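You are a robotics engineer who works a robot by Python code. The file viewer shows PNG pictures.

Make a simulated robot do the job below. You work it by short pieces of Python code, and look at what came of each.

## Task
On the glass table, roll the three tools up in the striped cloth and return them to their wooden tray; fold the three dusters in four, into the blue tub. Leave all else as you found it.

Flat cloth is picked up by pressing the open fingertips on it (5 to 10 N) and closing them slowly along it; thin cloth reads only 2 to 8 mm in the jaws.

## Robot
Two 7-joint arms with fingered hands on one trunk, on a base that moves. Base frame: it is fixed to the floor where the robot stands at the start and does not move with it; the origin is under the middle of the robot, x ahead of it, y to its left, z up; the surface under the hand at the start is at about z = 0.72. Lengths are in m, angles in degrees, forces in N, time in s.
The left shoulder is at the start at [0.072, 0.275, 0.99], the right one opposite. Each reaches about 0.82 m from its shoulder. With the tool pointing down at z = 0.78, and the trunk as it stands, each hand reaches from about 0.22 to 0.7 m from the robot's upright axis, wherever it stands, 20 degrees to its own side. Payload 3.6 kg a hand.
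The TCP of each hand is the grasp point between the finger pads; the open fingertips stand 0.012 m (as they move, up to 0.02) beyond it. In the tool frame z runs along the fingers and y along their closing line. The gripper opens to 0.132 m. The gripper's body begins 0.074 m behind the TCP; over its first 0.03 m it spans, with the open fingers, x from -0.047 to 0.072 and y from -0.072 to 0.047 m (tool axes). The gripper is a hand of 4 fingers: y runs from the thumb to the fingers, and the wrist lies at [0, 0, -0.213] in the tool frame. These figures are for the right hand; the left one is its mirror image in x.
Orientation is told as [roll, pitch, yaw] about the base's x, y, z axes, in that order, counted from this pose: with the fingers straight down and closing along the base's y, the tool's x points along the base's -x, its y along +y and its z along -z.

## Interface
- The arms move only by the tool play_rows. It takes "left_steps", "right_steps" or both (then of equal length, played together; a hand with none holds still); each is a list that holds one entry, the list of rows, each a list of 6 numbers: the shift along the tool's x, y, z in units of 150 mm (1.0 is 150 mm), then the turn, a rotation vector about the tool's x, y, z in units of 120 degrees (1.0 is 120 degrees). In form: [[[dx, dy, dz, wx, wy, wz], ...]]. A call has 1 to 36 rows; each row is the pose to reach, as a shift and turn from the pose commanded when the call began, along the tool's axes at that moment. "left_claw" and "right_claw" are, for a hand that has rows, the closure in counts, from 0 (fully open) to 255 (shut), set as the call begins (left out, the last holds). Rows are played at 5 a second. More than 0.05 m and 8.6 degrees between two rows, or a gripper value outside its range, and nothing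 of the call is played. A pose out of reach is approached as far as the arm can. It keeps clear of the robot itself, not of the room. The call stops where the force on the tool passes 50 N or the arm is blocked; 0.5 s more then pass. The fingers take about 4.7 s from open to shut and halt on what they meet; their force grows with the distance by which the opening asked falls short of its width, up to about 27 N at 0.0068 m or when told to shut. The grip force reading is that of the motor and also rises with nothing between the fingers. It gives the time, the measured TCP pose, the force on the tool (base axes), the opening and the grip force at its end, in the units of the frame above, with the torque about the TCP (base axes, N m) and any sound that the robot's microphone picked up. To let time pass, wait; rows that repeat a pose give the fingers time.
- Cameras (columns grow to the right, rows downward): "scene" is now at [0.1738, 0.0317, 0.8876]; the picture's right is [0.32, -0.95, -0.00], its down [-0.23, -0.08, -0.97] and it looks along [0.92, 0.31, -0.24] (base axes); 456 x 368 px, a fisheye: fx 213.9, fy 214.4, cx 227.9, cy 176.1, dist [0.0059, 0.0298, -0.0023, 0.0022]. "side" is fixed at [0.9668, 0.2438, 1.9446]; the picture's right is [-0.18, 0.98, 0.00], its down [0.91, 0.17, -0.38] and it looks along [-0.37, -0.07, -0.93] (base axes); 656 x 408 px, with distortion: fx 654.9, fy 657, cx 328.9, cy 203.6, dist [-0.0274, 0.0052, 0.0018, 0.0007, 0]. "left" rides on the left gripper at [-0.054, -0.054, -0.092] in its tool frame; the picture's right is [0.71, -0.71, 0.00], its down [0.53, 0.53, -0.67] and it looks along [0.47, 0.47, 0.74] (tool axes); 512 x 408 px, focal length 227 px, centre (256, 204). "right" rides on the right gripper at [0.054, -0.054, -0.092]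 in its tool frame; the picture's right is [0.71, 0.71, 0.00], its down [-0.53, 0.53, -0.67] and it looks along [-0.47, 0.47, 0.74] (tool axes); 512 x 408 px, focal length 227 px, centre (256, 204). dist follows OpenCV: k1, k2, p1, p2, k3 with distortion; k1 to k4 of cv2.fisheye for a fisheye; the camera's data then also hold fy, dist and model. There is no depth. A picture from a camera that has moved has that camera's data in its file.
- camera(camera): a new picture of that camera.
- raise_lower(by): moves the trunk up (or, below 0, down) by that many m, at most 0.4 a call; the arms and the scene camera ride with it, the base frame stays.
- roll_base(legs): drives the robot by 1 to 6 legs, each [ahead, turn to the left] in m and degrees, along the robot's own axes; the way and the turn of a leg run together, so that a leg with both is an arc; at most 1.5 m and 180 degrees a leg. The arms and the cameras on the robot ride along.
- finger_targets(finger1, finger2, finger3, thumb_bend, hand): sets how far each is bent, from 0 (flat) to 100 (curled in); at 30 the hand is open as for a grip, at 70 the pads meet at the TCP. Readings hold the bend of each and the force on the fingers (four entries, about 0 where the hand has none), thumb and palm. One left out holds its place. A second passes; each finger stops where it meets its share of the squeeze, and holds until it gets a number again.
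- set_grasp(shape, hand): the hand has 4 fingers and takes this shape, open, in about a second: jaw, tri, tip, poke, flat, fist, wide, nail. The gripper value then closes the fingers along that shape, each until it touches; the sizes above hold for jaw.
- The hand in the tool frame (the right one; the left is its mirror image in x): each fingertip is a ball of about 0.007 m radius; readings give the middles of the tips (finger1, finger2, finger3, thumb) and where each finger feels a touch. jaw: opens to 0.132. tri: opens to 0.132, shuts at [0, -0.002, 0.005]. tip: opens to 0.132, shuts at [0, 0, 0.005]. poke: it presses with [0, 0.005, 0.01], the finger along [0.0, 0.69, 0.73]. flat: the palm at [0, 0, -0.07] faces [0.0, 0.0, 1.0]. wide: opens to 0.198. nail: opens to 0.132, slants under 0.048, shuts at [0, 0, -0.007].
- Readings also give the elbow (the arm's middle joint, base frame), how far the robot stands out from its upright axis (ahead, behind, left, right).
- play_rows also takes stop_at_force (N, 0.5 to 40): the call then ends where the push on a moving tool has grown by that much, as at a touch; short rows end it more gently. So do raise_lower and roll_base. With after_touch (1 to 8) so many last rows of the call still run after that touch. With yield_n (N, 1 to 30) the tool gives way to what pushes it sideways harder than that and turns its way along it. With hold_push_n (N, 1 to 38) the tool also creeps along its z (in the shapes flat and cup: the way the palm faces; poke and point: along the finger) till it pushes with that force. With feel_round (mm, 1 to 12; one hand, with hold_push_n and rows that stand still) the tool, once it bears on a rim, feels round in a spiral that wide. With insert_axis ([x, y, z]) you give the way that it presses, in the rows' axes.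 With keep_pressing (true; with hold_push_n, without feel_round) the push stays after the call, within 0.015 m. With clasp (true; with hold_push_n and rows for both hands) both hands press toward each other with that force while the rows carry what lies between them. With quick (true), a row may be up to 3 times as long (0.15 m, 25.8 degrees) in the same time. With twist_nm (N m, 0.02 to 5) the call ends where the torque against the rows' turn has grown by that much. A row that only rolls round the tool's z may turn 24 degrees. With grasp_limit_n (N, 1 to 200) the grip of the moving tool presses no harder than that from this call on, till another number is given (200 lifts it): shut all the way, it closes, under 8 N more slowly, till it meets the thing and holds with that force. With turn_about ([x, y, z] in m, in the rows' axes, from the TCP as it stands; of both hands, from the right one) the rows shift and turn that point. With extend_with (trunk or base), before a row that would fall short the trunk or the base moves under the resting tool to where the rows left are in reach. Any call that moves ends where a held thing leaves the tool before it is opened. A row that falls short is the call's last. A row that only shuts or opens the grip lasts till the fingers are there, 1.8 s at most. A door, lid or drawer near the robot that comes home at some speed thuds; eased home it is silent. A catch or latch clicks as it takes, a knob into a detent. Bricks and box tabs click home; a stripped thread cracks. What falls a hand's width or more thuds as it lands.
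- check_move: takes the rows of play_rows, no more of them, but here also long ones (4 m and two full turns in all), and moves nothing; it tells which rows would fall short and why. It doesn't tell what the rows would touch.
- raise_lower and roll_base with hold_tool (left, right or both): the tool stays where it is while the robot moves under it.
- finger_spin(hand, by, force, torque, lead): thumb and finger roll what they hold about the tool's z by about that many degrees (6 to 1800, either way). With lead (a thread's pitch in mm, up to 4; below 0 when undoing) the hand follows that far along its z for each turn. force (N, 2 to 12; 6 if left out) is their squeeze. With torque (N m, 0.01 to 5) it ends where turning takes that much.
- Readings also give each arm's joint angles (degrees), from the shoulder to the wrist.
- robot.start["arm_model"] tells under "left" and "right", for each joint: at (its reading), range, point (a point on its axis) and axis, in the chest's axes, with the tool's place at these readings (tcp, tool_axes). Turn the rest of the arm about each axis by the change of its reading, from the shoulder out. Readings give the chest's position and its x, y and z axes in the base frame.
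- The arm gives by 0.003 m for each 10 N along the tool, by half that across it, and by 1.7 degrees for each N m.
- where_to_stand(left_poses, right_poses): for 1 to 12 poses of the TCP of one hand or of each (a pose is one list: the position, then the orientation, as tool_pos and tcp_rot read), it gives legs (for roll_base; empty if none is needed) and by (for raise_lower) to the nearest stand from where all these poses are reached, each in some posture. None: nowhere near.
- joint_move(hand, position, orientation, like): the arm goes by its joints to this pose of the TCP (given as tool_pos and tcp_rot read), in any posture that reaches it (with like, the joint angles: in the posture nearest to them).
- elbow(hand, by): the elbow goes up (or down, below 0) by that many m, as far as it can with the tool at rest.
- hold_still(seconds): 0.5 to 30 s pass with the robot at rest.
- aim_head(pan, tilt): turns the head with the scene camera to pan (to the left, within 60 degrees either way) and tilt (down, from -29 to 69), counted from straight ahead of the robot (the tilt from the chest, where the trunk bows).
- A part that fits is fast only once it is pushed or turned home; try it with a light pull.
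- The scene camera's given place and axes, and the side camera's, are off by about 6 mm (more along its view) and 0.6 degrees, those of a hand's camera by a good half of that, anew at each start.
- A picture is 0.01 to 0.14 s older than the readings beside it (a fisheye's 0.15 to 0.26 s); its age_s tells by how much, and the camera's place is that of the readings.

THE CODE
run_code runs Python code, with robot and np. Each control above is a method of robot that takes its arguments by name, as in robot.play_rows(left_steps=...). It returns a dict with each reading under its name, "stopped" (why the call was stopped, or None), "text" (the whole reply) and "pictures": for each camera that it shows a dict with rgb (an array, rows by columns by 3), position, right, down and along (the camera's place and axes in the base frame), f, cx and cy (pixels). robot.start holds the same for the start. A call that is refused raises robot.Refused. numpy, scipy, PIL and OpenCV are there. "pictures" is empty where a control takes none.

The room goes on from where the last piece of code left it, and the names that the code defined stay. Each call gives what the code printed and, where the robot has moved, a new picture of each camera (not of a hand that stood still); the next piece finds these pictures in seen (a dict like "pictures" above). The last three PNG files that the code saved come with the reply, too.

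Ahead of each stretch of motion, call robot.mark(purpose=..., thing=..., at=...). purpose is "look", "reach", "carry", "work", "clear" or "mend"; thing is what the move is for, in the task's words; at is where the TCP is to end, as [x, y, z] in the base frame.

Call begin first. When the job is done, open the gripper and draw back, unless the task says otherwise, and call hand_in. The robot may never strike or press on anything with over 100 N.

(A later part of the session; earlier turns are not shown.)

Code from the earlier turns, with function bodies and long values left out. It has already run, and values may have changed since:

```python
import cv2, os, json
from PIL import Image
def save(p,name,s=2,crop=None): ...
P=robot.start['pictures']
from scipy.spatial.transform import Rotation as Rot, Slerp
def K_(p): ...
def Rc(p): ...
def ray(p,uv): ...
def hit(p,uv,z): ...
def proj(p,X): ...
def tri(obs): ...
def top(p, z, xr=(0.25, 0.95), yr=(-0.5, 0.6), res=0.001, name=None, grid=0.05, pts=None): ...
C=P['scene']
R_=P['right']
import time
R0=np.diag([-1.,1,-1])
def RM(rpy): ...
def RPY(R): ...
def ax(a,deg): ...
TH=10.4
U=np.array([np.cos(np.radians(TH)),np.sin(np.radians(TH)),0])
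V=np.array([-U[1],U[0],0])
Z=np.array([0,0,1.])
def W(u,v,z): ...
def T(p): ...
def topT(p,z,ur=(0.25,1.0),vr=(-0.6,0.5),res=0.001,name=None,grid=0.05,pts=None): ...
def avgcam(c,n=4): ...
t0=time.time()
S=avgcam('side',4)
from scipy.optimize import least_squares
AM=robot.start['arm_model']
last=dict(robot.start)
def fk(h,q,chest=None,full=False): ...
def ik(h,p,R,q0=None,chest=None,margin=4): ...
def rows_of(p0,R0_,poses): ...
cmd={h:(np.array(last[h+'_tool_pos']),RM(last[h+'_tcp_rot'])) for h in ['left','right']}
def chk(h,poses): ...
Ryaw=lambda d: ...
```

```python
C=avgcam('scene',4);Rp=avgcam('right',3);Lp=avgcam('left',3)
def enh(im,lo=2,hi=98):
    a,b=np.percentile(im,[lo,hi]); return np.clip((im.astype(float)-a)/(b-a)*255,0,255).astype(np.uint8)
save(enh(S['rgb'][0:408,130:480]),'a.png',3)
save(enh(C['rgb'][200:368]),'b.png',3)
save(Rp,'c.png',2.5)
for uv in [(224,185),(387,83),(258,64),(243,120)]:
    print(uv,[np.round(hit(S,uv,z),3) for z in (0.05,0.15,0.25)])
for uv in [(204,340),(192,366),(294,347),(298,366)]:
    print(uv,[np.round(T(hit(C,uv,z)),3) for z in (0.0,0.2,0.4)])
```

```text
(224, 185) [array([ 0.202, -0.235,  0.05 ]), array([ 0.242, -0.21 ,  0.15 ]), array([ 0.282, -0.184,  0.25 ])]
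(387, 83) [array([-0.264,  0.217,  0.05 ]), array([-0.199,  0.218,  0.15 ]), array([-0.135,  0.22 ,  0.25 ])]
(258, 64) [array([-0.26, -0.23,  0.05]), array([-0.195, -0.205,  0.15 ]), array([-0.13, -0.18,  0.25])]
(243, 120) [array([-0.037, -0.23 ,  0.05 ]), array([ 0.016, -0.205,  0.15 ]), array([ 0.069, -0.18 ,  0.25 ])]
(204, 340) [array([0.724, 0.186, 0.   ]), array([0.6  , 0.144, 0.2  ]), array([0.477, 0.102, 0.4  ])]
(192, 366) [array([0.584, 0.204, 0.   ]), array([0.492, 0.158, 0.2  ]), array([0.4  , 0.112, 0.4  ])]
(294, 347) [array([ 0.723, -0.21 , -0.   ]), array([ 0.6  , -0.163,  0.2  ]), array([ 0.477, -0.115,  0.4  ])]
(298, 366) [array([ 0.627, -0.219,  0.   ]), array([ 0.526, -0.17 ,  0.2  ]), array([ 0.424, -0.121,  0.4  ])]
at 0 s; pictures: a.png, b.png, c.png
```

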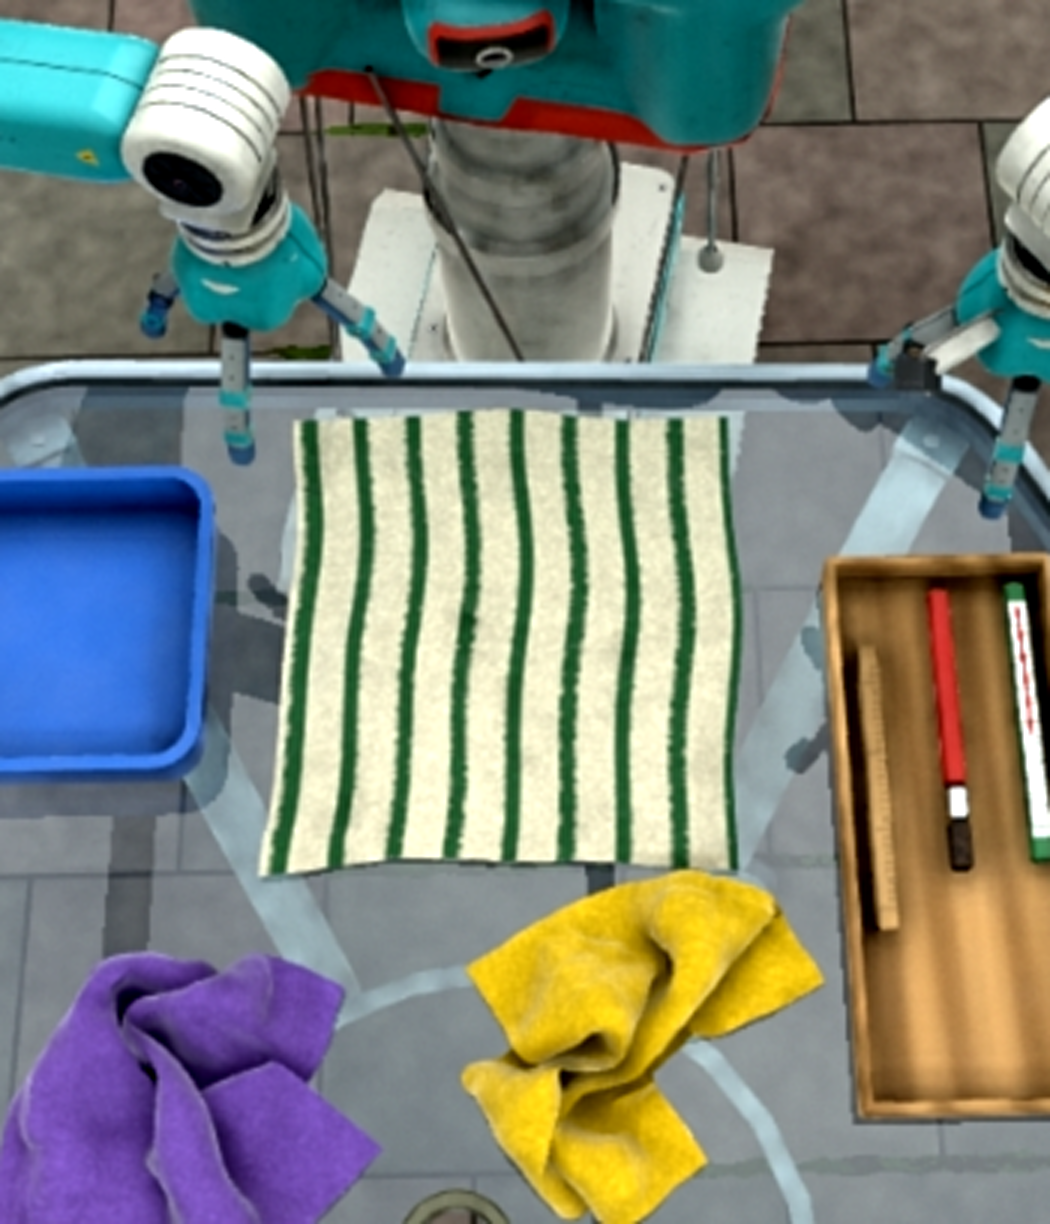

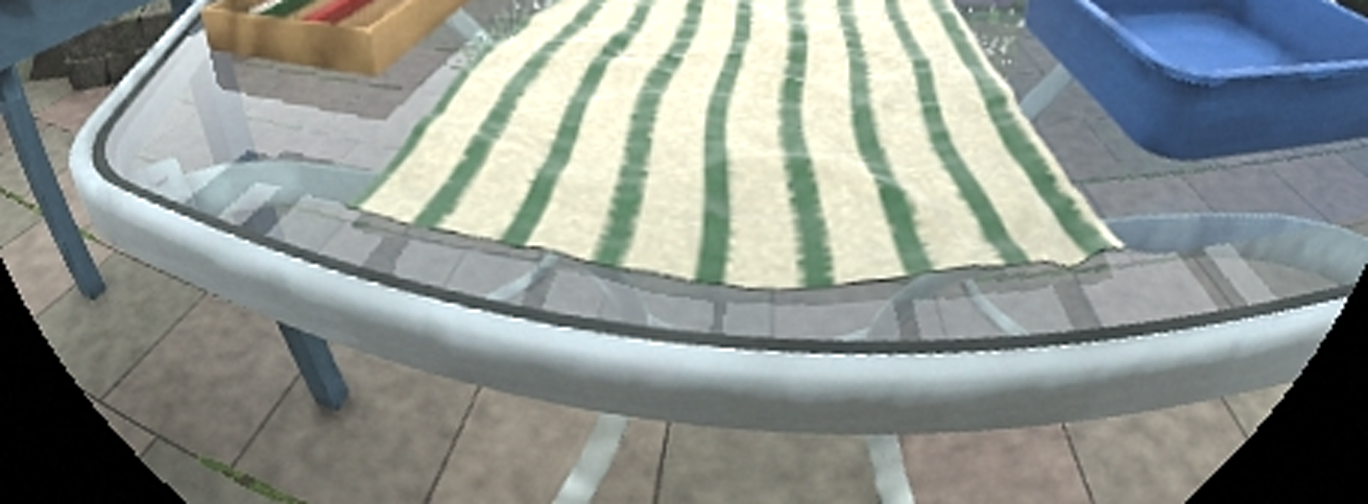

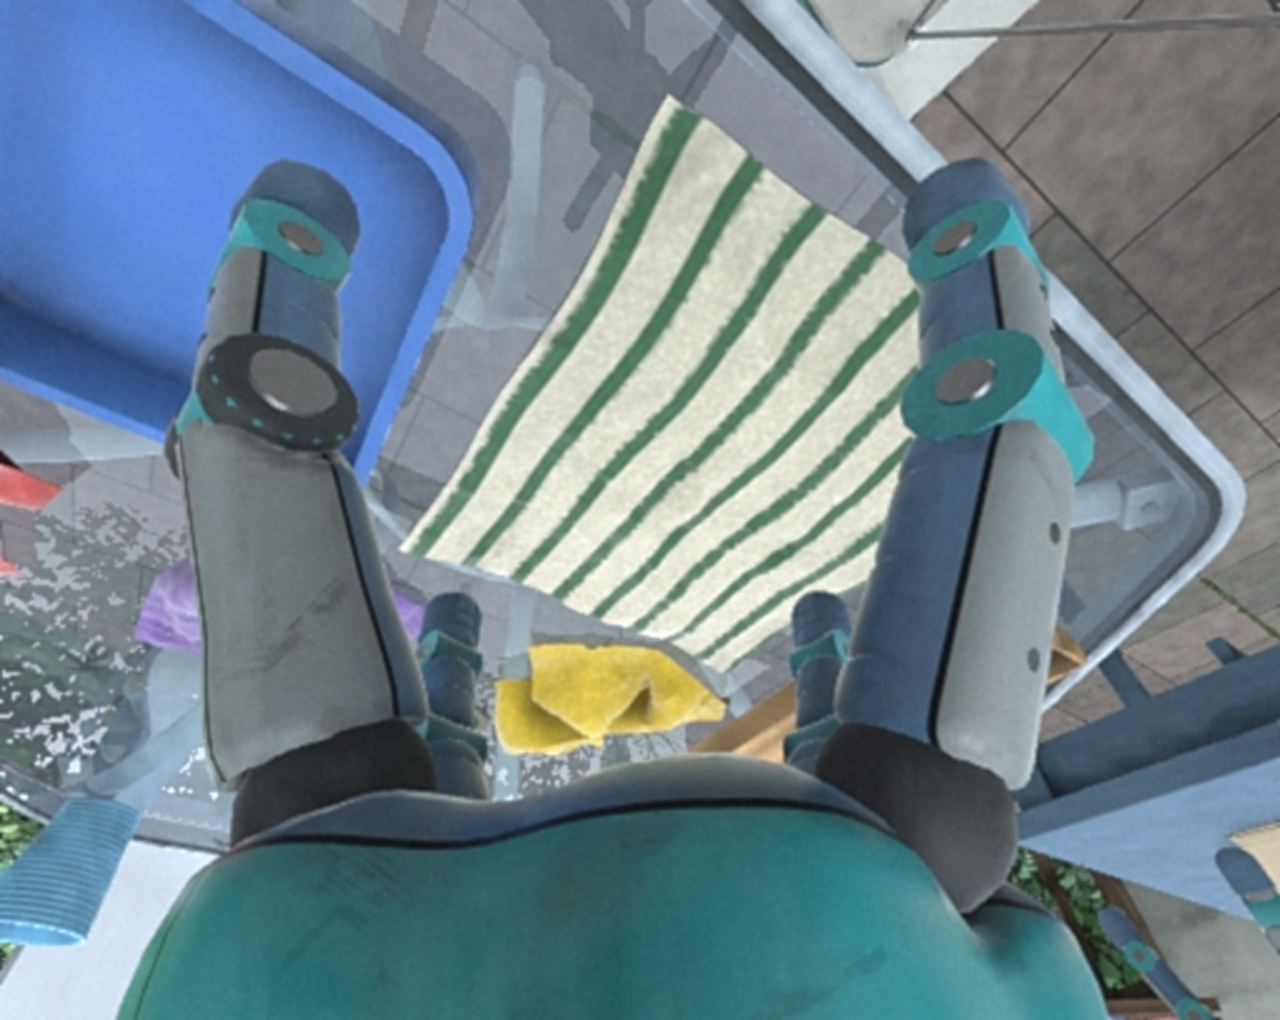

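```python
print(np.round(T(hit(Rp,(527/2.5,70/2.5),0.0)),3))
def O(yaw,tv=0,tu=0):
    # table-frame yaw; tv>0: hand body leans away from the robot (+u); tu>0: body leans to the left (+v)
    return ax(V,tv)@ax(U,-tu)@ax(Z,TH+yaw)@R0
for u in (0.43,0.50):
  for yaw in (-135,):
    q=None
    for tv in (0,-30,0,30,45,55,65):
        q,e=ik('left',W(u,0.005,0.735),O(yaw,tv),q); print(u,yaw,tv,q,e)
for tv in (30,45,55):
    print(chk('left',[(W(0.44,0.1,0.85),O(-90)),(W(0.44,0.005,0.735),O(-135)),(W(0.45,0.005,0.745),O(-135,tv))]).split('\n')[0])
# tools
print('thermo near end',T(tri([(S,proj(S,W(0.479,0.3435,0.735))[0]),(Lp,proj(Lp,W(0.480,0.3505,0.735))[0])])[0]))
save(Lp,'a.png',5,(20,0,290,130)); save(C,'b.png',8,(60,160,200,230)); save(S,'c.png',6,(395,175,510,330))
```

```text
[ 0.476 -0.271  0.   ]
0.43 -135 0 [ 95.  41. -83. 108.  90. -79.  51.] 0.0
0.43 -135 -30 [ 97.  36. -90. 124.  58. -90.  78.] 0.0
0.43 -135 0 [ 90.  40. -77. 107.  87. -85.  51.] 0.0
0.43 -135 30 [ 83.  34. -69.  82. 110. -96.  30.] 0.0
0.43 -135 45 [  81.   28.  -68.   66.  118. -106.   22.] 0.0
0.43 -135 55 [  82.   24.  -72.   54.  127. -111.   16.] 0.0
0.43 -135 65 [  93.   18. -108.   41.  160. -111.   -0.] 2.8
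0.5 -135 0 [ 94.  39. -83.  92.  92. -80.  37.] 0.0
0.5 -135 -30 [ 94.  39. -87. 113.  57. -84.  64.] 0.0
0.5 -135 0 [ 89.  38. -74.  92.  87. -86.  37.] 0.0
0.5 -135 30 [  85.   27.  -68.   58.  106. -104.   15.] 0.0
0.5 -135 45 [  93.   16.  -92.   28.  134. -111.   -3.] 0.0
0.5 -135 55 [  96.   14. -116.   26.  160. -111.   -9.] 19.7
0.5 -135 65 [  94.   18. -111.   31.  160. -111.   -5.] 42.8
every row is in reach
every row is in reach
every row is in reach
thermo near end [0.48098552 0.34471694 0.74262843]
at 0 s; pictures: scene, side, a.png, b.png, c.png
```

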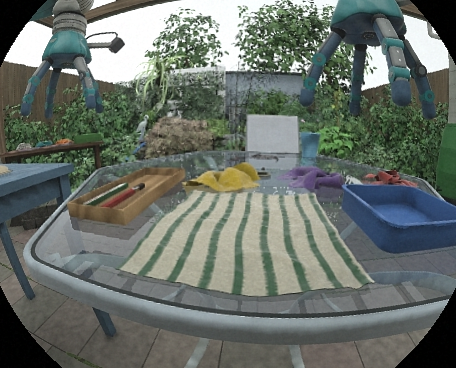

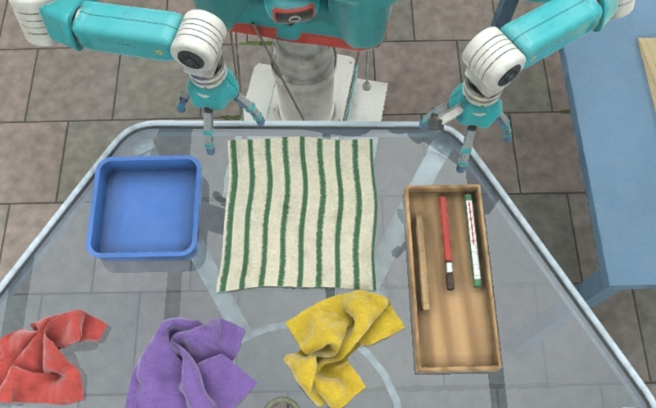

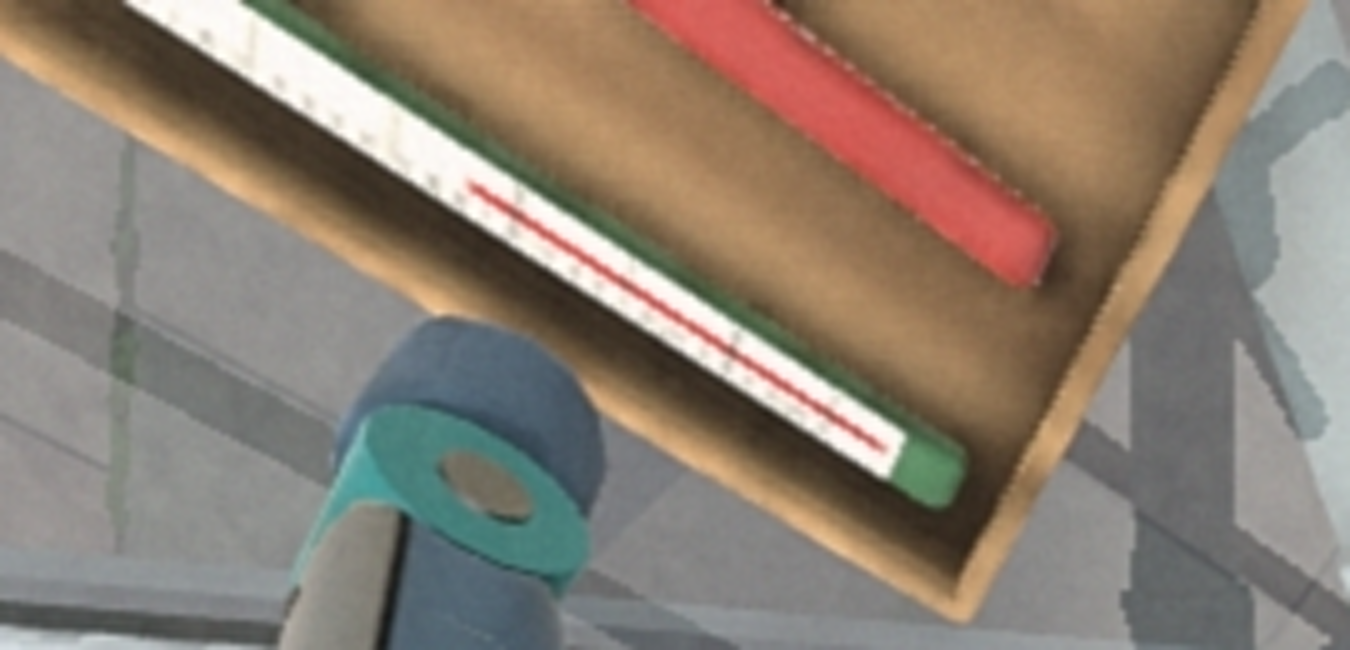

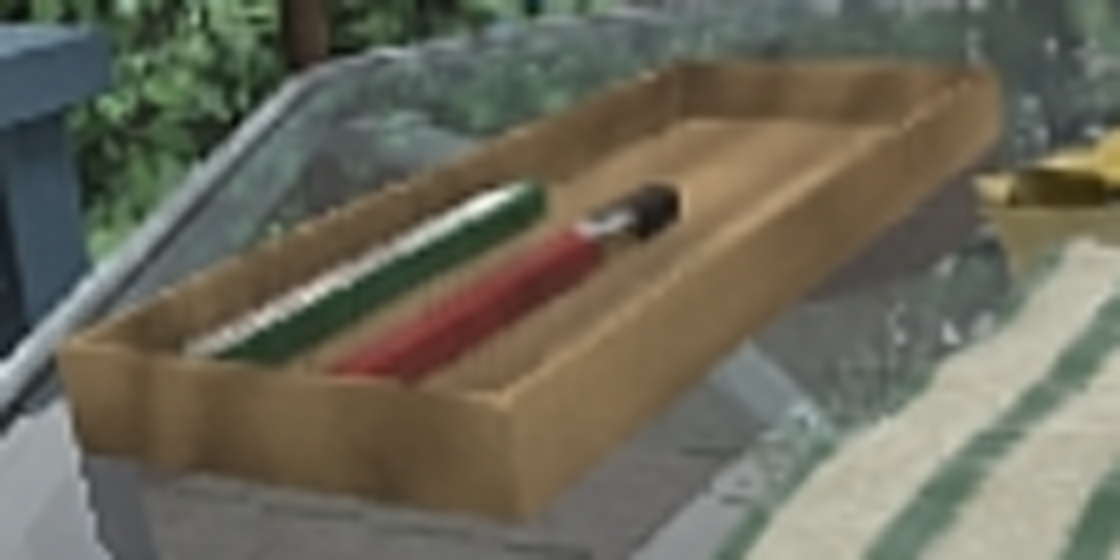

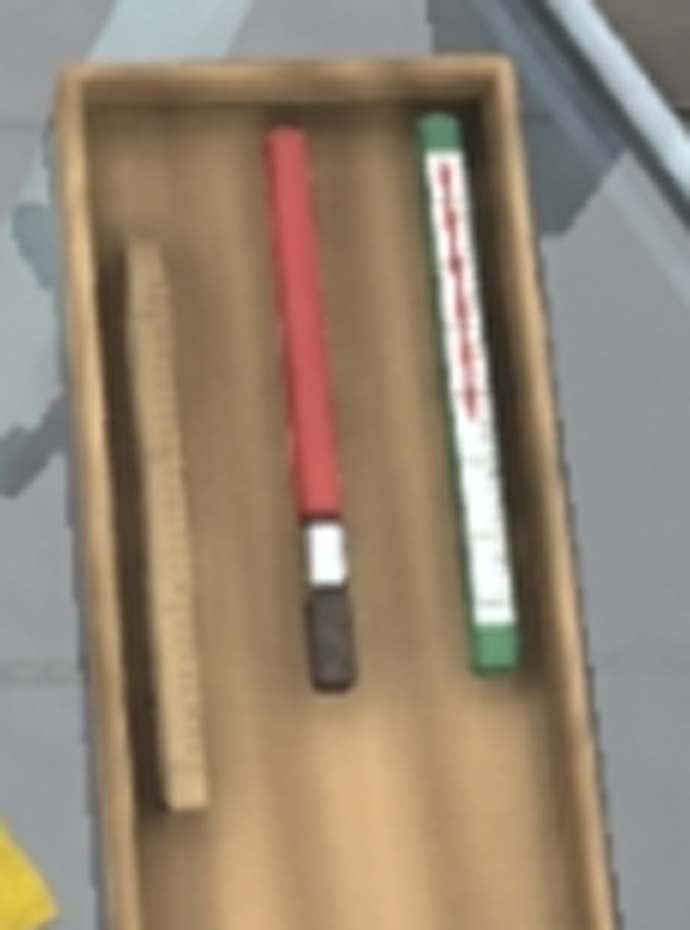

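```python
from scipy.interpolate import PchipInterpolator
HS=['left','right']
def meas(h): return np.array(last[h+'_tool_pos'],float),RM(last[h+'_tcp_rot'])
def angd(A,B): return np.degrees(np.linalg.norm(Rot.from_matrix(A.T@B).as_rotvec()))
def upd(r):
    for k,v in r.items():
        if k not in('pictures',): last[k]=v
    return r
def sync(hs=HS):
    for h in hs: cmd[h]=meas(h)
def rep(hs=HS,extra=False):
    print('t',last['t'],'stopped',last.get('stopped'))
    for h in hs:
        print(' ',h,'uvz',np.round(T(last[h+'_tool_pos']),4),'rot',last[h+'_tcp_rot'],'F',np.round(T(last[h+'_force']),1),'w',last[h+'_gripper_width'],'gf',last[h+'_finger_force'],'ff',last[h+'_finger forces'])
        if extra: print('    tips',last[h+'_fingertips'],'bend',last[h+'_bend'],'q',last[h+'_joint angles'])
    for l in last['text'].split('\n'):
        if any(w in l.lower() for w in('sound','heard','thud','short','click','slip','left the')): print('  !',l)
def path(start,wps,v=0.2,w=40,ease=True,n=None,ts=None):
    # smooth path through waypoints; returns function of s in 0..1 and the rows it needs
    ps=[start]+list(wps)
    d=[max(np.linalg.norm(b[0]-a[0])/v,angd(a[1],b[1])/w,0.02) for a,b in zip(ps[:-1],ps[1:])] if ts is None else ts
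    s=np.r_[0,np.cumsum(d)]; Tt=s[-1]; s=s/Tt
    fp=PchipInterpolator(s,np.array([p for p,_ in ps])); fr=Slerp(s,Rot.from_matrix(np.array([R for _,R in ps])))
    return (lambda x:(fp(x),fr(np.clip(x,0,1)).as_matrix())),Tt
def prof(n,ease):
    if not ease or n<4: return np.arange(1,n+1)/n
    wv=np.ones(n); wv[0]=wv[-1]=0.4
    if n>=7: wv[1]=wv[-2]=0.75
    return np.cumsum(wv)/wv.sum()
def plan(paths,v=0.2,w=40,ease=True,n=None,ts=None):
    fs={h:path(cmd[h],wp,v,w,ts=ts) for h,wp in paths.items()}
    N=n or max(1,int(np.ceil(max(t for _,t in fs.values())*5)))
    while True:
        out={h:[f(x) for x in prof(N,ease)] for h,(f,_) in fs.items()}
        ok=all(np.linalg.norm(a[0]-b[0])<0.048 and angd(a[1],b[1])<8.4 for h in out for a,b in zip([cmd[h]]+out[h][:-1],out[h]))
        if ok: return out
        N+=1
def play(out,claw={},hold=0,check=True,**kw):
    out={h:list(p)+[p[-1]]*hold for h,p in out.items()}
    N=len(next(iter(out.values())))
    for i in range(0,N,36):
        a={h+'_steps':[rows_of(*cmd[h],p[i:i+36])] for h,p in out.items()}
        if check:
            t=robot.check_move(**a)['text']
            if 'fall short' in t: raise Exception(t)
        for h,c in claw.items(): a[h+'_claw']=int(c)
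        r=upd(robot.play_rows(**a,**kw))
        for h,p in out.items():
            tg=p[i:i+36][-1]; m=meas(h)
            if r['stopped'] or 'hold_push_n' in kw or 'yield_n' in kw or np.linalg.norm(tg[0]-m[0])>0.006 or angd(tg[1],m[1])>3: cmd[h]=m
            else: cmd[h]=tg
        if r['stopped']: break
    return r
def go(left=None,right=None,lc=None,rc=None,v=0.2,w=40,ease=True,n=None,ts=None,hold=0,check=True,**kw):
    paths={h:p for h,p in(('left',left),('right',right)) if p is not None}
    claw={h:c for h,c in(('left',lc),('right',rc)) if c is not None}
    return play(plan(paths,v,w,ease,n,ts),claw,hold,check,**kw)
def cl(wd): return int(round(np.clip(255*(1-wd/0.132),0,255)))
def mark(p,t,at): robot.mark(purpose=p,thing=t,at=[round(float(x),4) for x in at])
def tips(h):
    p,R=meas(h); return np.array([T(p+R@np.array(x)) for x in last[h+'_fingertips']])
mark('reach','tool (brush)',W(0.579,0.293,0.74))
upd(robot.set_grasp(shape='tip',hand='left')); rep(['left'],True)
r=go(left=[(W(0.579,0.293,0.81),O(1))],lc=cl(0.03)); rep(['left'],True); print(r['text'])
```

```text
t 0.9 stopped None
  left uvz [0.4399 0.3087 0.9318] rot [0.0, -0.1, 0.5] F [0.  0.1 0.1] w 0.132 gf 0.1 ff [0.1, 0.0, 0.0, 0.0, 0.0, 0.0]
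    tips [[-0.0942, -0.0001, -0.0074], [-0.0005, 0.0732, 0.0046], [0.0942, -0.0005, -0.0089], [-0.0003, -0.0732, 0.0059]] bend [8.0, 30.0, 8.0, 23.0] q [103.6, 99.5, -73.0, 118.3, 114.9, -98.0, 134.2]
t 3.4 stopped None
  left uvz [0.5778 0.2934 0.8117] rot [0.0, -0.1, 11.6] F [ 0.2 -0.   0. ] w 0.0286 gf 0.1 ff [0.1, 0.0, 0.0, 0.0, 0.0, 0.1]
    tips [[-0.0942, 0.0005, -0.0065], [-0.0003, 0.0146, 0.0024], [0.0938, -0.0006, -0.0076], [0.0, -0.0193, 0.0041]] bend [7.0, 67.0, 7.0, 61.0] q [92.3, 78.8, -81.7, 92.0, 101.9, -84.4, 133.9]
t: 3.4
left_tool_pos: [0.5153, 0.3929, 0.8117]
left_tcp_rot: [0.0, -0.1, 11.6]
left_force: [0.2, 0.0, 0.0]
left_wrist_torque: [0.0, 0.02, 0.0]
left_gripper_width: 0.0286
left_finger_force: 0.1
left_shape: tip
left_bend: [7.0, 67.0, 7.0, 61.0]
left_finger forces: [0.1, 0.0, 0.0, 0.0, 0.0, 0.1]
left_fingertips: [[-0.0942, 0.0005, -0.0065], [-0.0003, 0.0146, 0.0024], [0.0938, -0.0006, -0.0076], [0.0, -0.0193, 0.0041]]
left_joint angles: [92.3, 78.8, -81.7, 92.0, 101.9, -84.4, 133.9]
left_elbow: [0.256, 0.5219, 1.048]
right_tool_pos: [0.415, -0.0574, 0.9169]
right_tcp_rot: [-0.4, 0.4, 0.0]
right_force: [0.0, 0.2, 0.0]
right_wrist_torque: [-0.02, 0.0, 0.0]
right_gripper_width: 0.132
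right_finger_force: 0.0
right_shape: jaw
right_bend: [30.0, 30.0, 30.0, 30.0]
right_finger forces: [0.0, 0.0, 0.1, 0.0, 0.0, 0.0]
right_fingertips: [[0.0721, 0.0001, 0.0051], [0.0006, 0.0722, 0.0045], [-0.0726, 0.0002, 0.0046], [-0.0007, -0.0731, 0.0058]]
right_joint angles: [109.3, 40.5, -67.2, 99.9, 108.5, -98.0, -4.7]
right_elbow: [0.364, -0.337, 1.085]
left joints allow a turn about the tool's z of: [300.0, -40.0]
trunk travel left (down, up): [-0.248, 0.428]
robot x, y, heading: [-0.0, 0.0008, -0.2]
stands out: [0.62, 0.25, 0.59, 0.39]
chest position: [0.0304, 0.0002, 0.9702]
chest axes: [[0.9901, -0.0001, -0.1406], [0.0001, 1.0, -0.0001], [0.1406, 0.0, 0.9901]]
head pan, tilt: [18.6, 14.0]
at 3 s; pictures: scene, left, side
```

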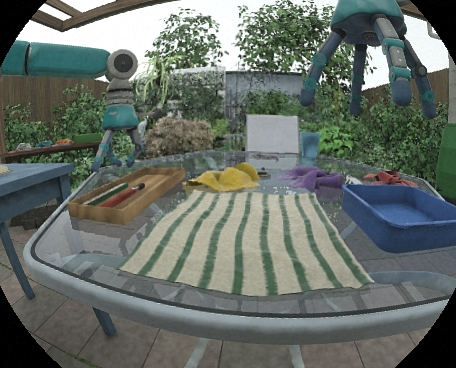

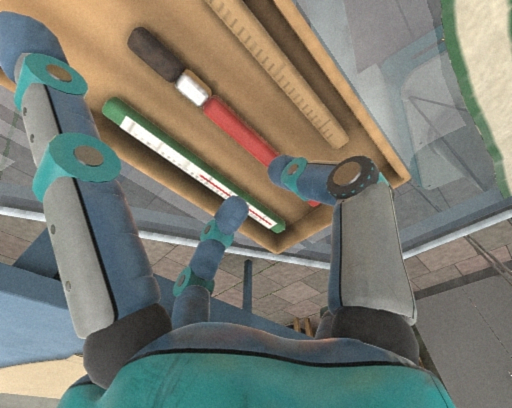

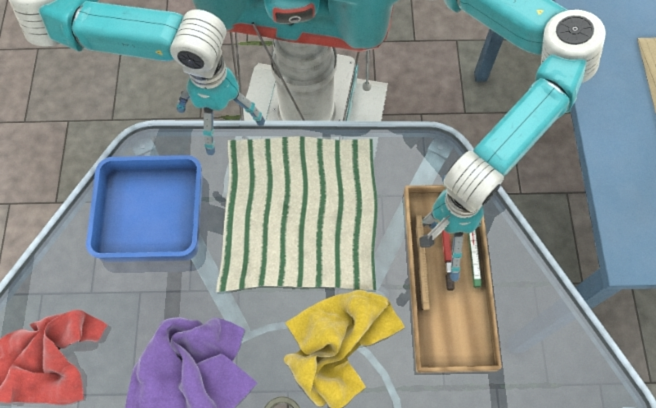

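```python
L2=avgcam('left',3)
save(L2,'a.png',3.5,(70,0,430,270))
topT(L2,0.740,ur=(0.44,0.76),vr=(0.19,0.40),res=0.0003,name='b.png',grid=0.01)
topT(L2,0.750,ur=(0.44,0.76),vr=(0.19,0.40),res=0.0003,name='c.png',grid=0.01)
print(tips('left'))
```

```text
[[0.67191773 0.29589614 0.8183644 ]
 [0.57775871 0.30802688 0.80930053]
 [0.48398037 0.29085917 0.81913628]
 [0.57817169 0.2741281  0.80760001]]
at 3 s; pictures: a.png, b.png, c.png
```

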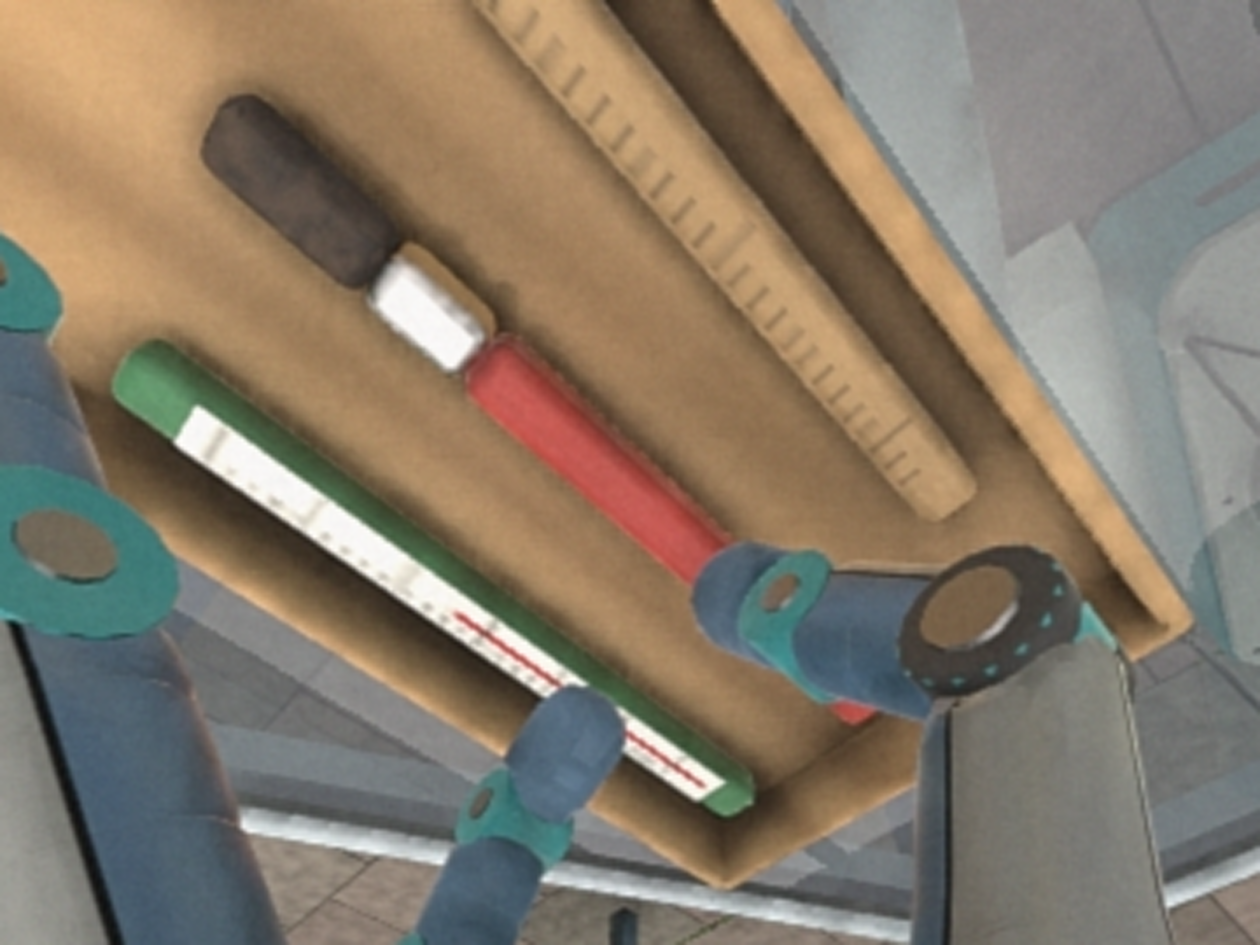

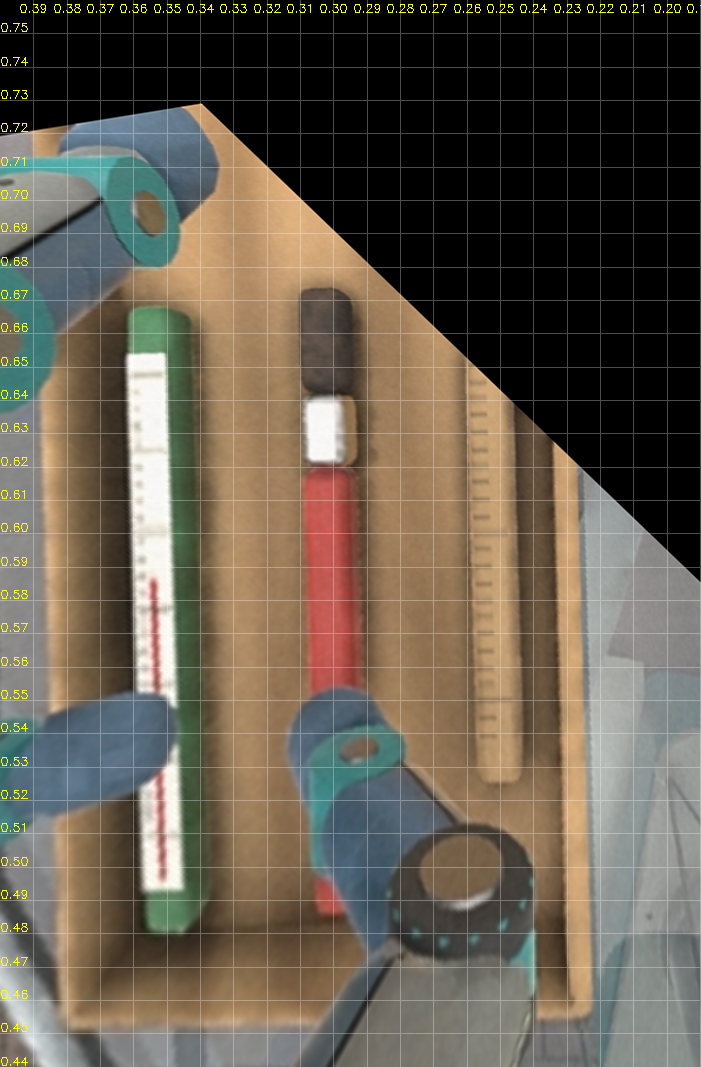

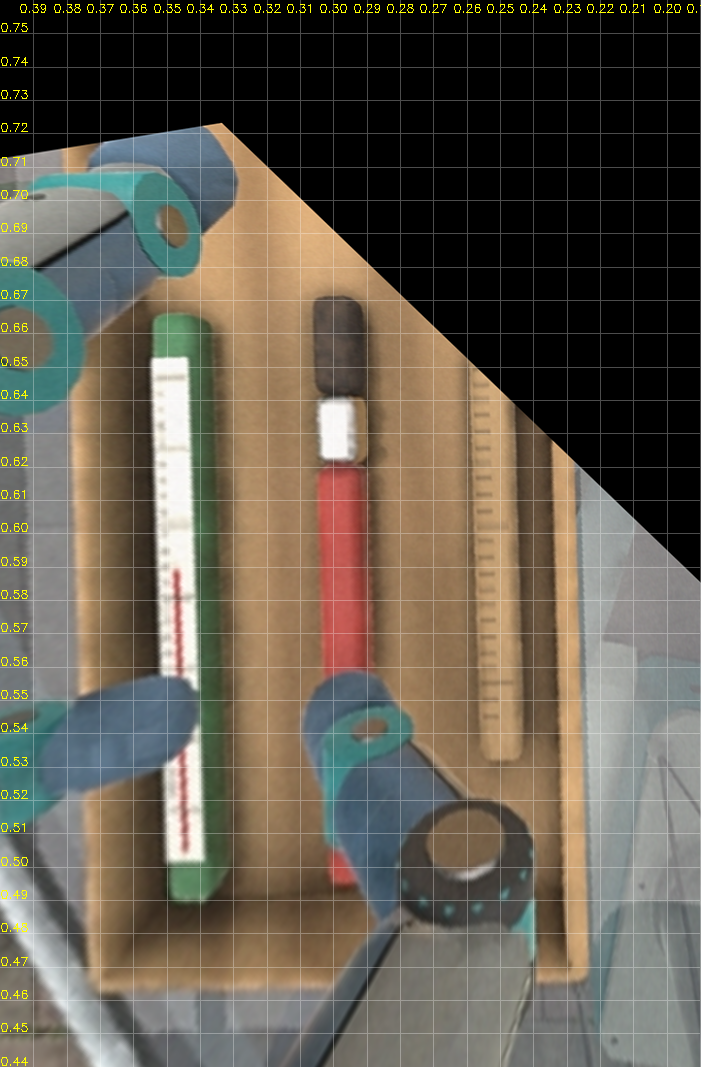

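```python
def overlay_tips(p,h,rd,name,s=3,crop=None):
    pos,R=np.array(rd[h+'_tool_pos']),RM(rd[h+'_tcp_rot'])
    im=cv2.resize(p['rgb'],None,fx=s,fy=s,interpolation=cv2.INTER_CUBIC)
    for x in rd[h+'_fingertips']:
        X=pos+R@np.array(x); d=X-p['position']; d/=np.linalg.norm(d)
        a=np.cross(d,Z);a/=np.linalg.norm(a);b=np.cross(d,a)
        c=proj(p,[X+0.007*(a*np.cos(t)+b*np.sin(t)) for t in np.linspace(0,2*np.pi,40)])
        if np.isnan(c).any(): continue
        cv2.polylines(im,[np.int32((c+0.5)*s)],True,(255,255,0),1)
    if crop: im=im[crop[1]*s:crop[3]*s,crop[0]*s:crop[2]*s]
    Image.fromarray(im).save(name)
overlay_tips(L2,'left',last,'a.png',3,(0,0,420,330))
overlay_tips(Lp,'left',robot.start,'b.png',3,(40,30,470,330))
overlay_tips(Rp,'right',robot.start,'c.png',3,(40,30,470,330))
```

```text
at 3 s; pictures: a.png, b.png, c.png
```

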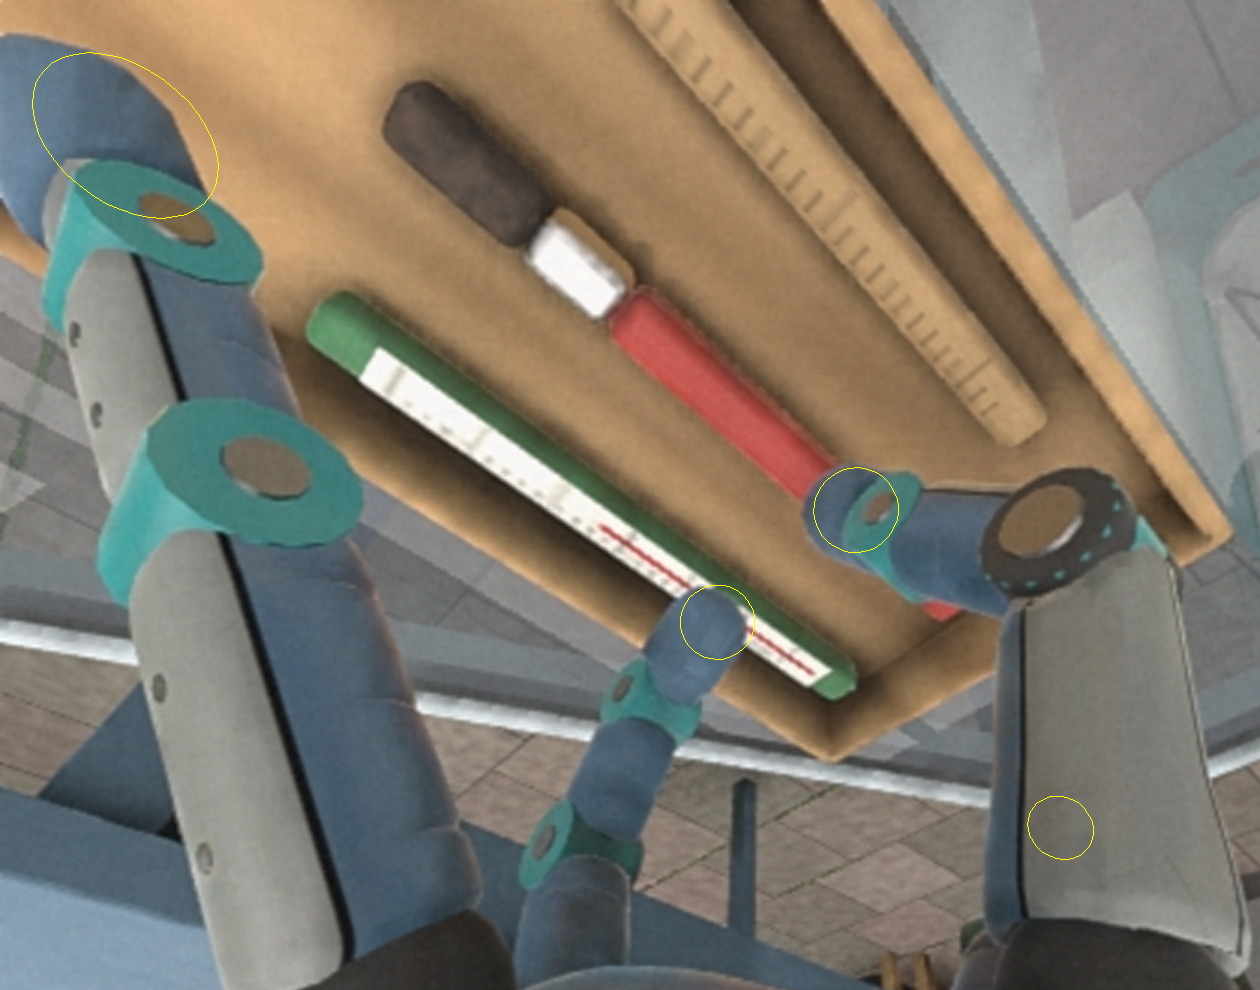

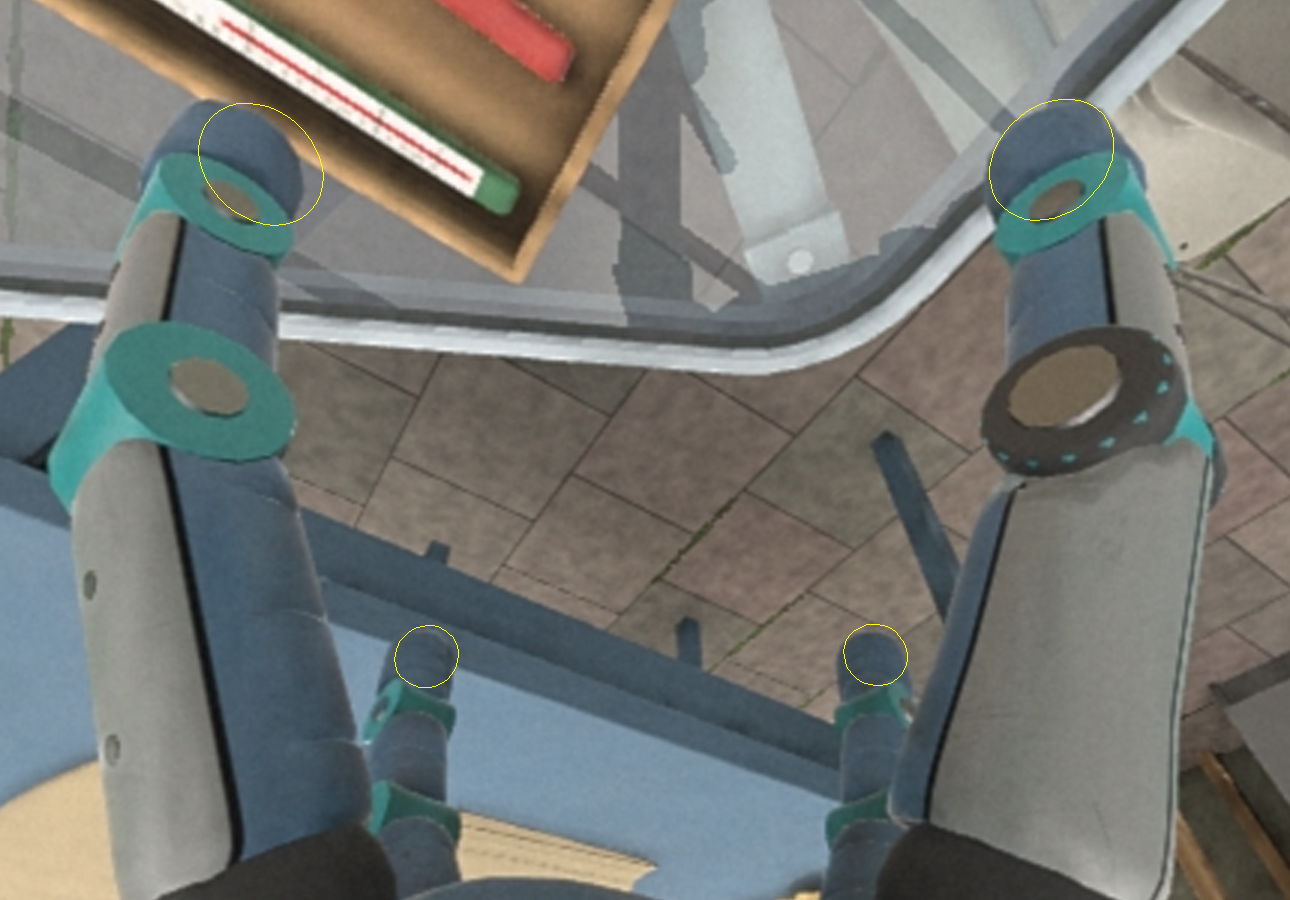

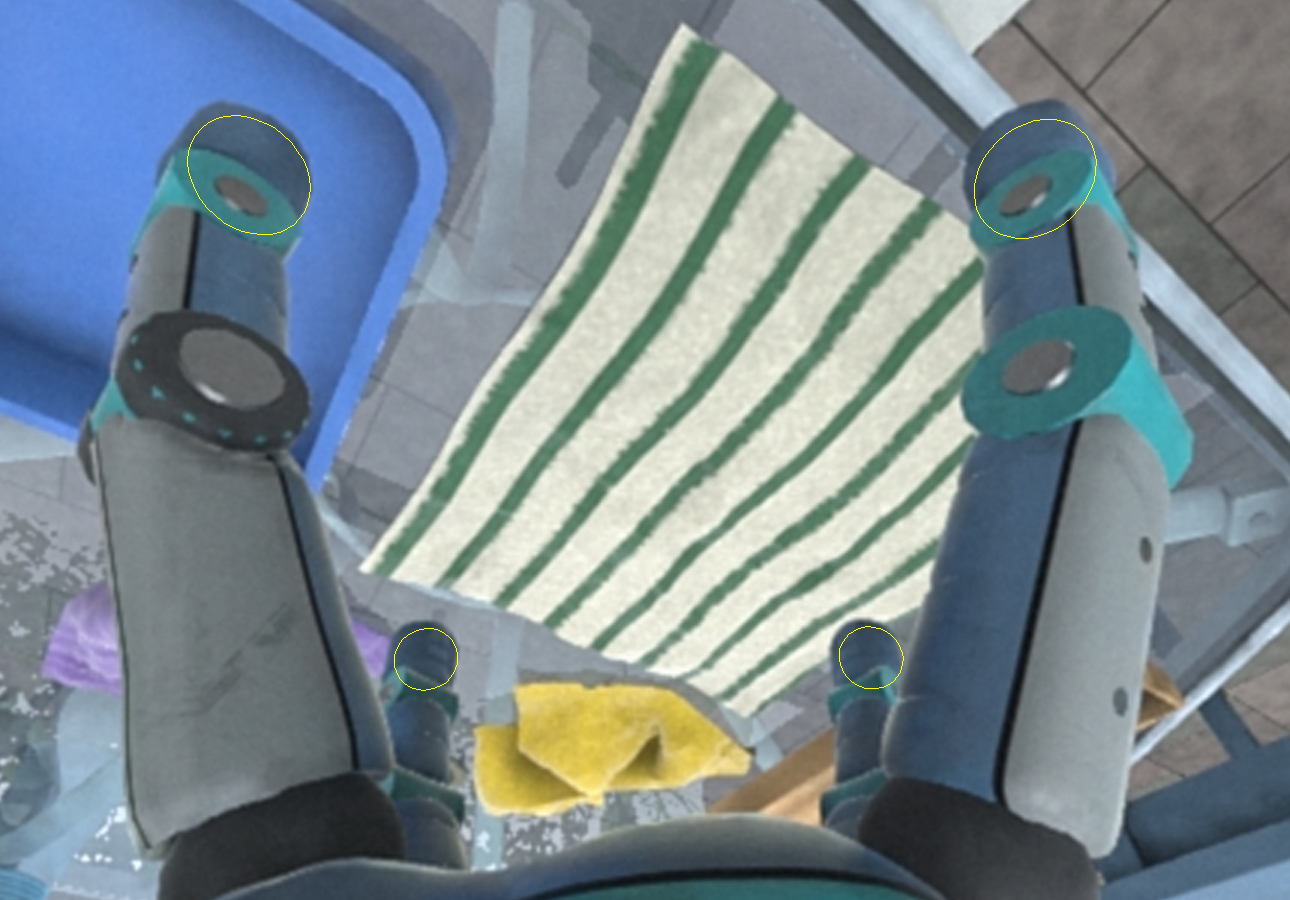

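```python
r=upd(robot.finger_targets(finger1=0,finger3=0,finger2=62,thumb_bend=60,hand='left')); rep(['left'],True)
```

```text
t 4.7 stopped None
  left uvz [0.5778 0.2932 0.8118] rot [0.0, -0.1, 11.6] F [ 0.1 -0.   0. ] w 0.0861 gf 0.1 ff [0.0, 0.0, 0.0, 0.0, 0.0, 0.1]
    tips [[-0.0969, 0.0, -0.0109], [0.0004, 0.02, 0.006], [0.0963, 0.0, -0.0107], [-0.0001, -0.0233, 0.0056]] bend [5.0, 62.0, 5.0, 61.0] q [92.3, 78.7, -81.7, 92.0, 101.9, -84.4, 133.9]
at 5 s; pictures: scene, left, side
```

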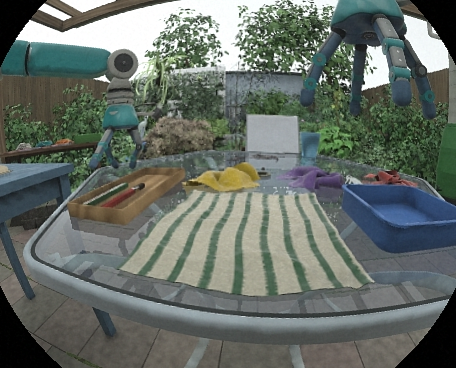

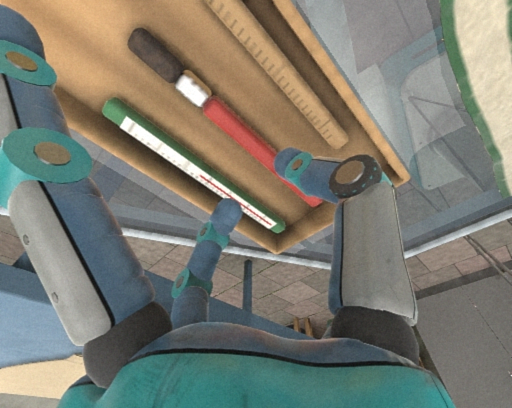

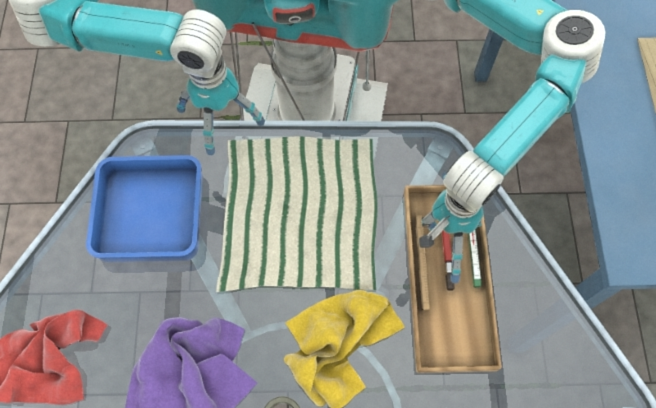

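```python
mark('reach','tool (brush)',W(0.580,0.298,0.742))
go(left=[(W(0.580,0.298,0.757),O(1))],v=0.1)
go(left=[(W(0.580,0.298,0.736),O(1))],v=0.02,ease=False,stop_at_force=2,grasp_limit_n=8); rep(['left'],True); print(tips('left'))
```

```text
t 7.3 stopped stopped in row 4 (left hand): the force on the tool changed by as much as was asked; the commanded pose now lies on the row's line, as far along as the tool got
  left uvz [0.5788 0.2981 0.7513] rot [0.1, -0.1, 11.6] F [ 0.   0.1 -0.1] w 0.091 gf 0.1 ff [0.1, 0.1, 0.1, 0.0, 0.1, 0.1]
    tips [[-0.1015, 0.0002, -0.0142], [0.0004, 0.0201, 0.0046], [0.1005, 0.0009, -0.0147], [-0.0001, -0.0233, 0.0056]] bend [0.0, 62.0, 0.0, 61.0] q [85.8, 77.0, -82.9, 92.0, 98.2, -77.6, 134.0]
[[0.68027269 0.30040907 0.76567746]
 [0.5780105  0.31820413 0.7467344 ]
 [0.47830179 0.29687766 0.76582612]
 [0.57942113 0.27482597 0.74565953]]
at 7 s; pictures: scene, left, side
```

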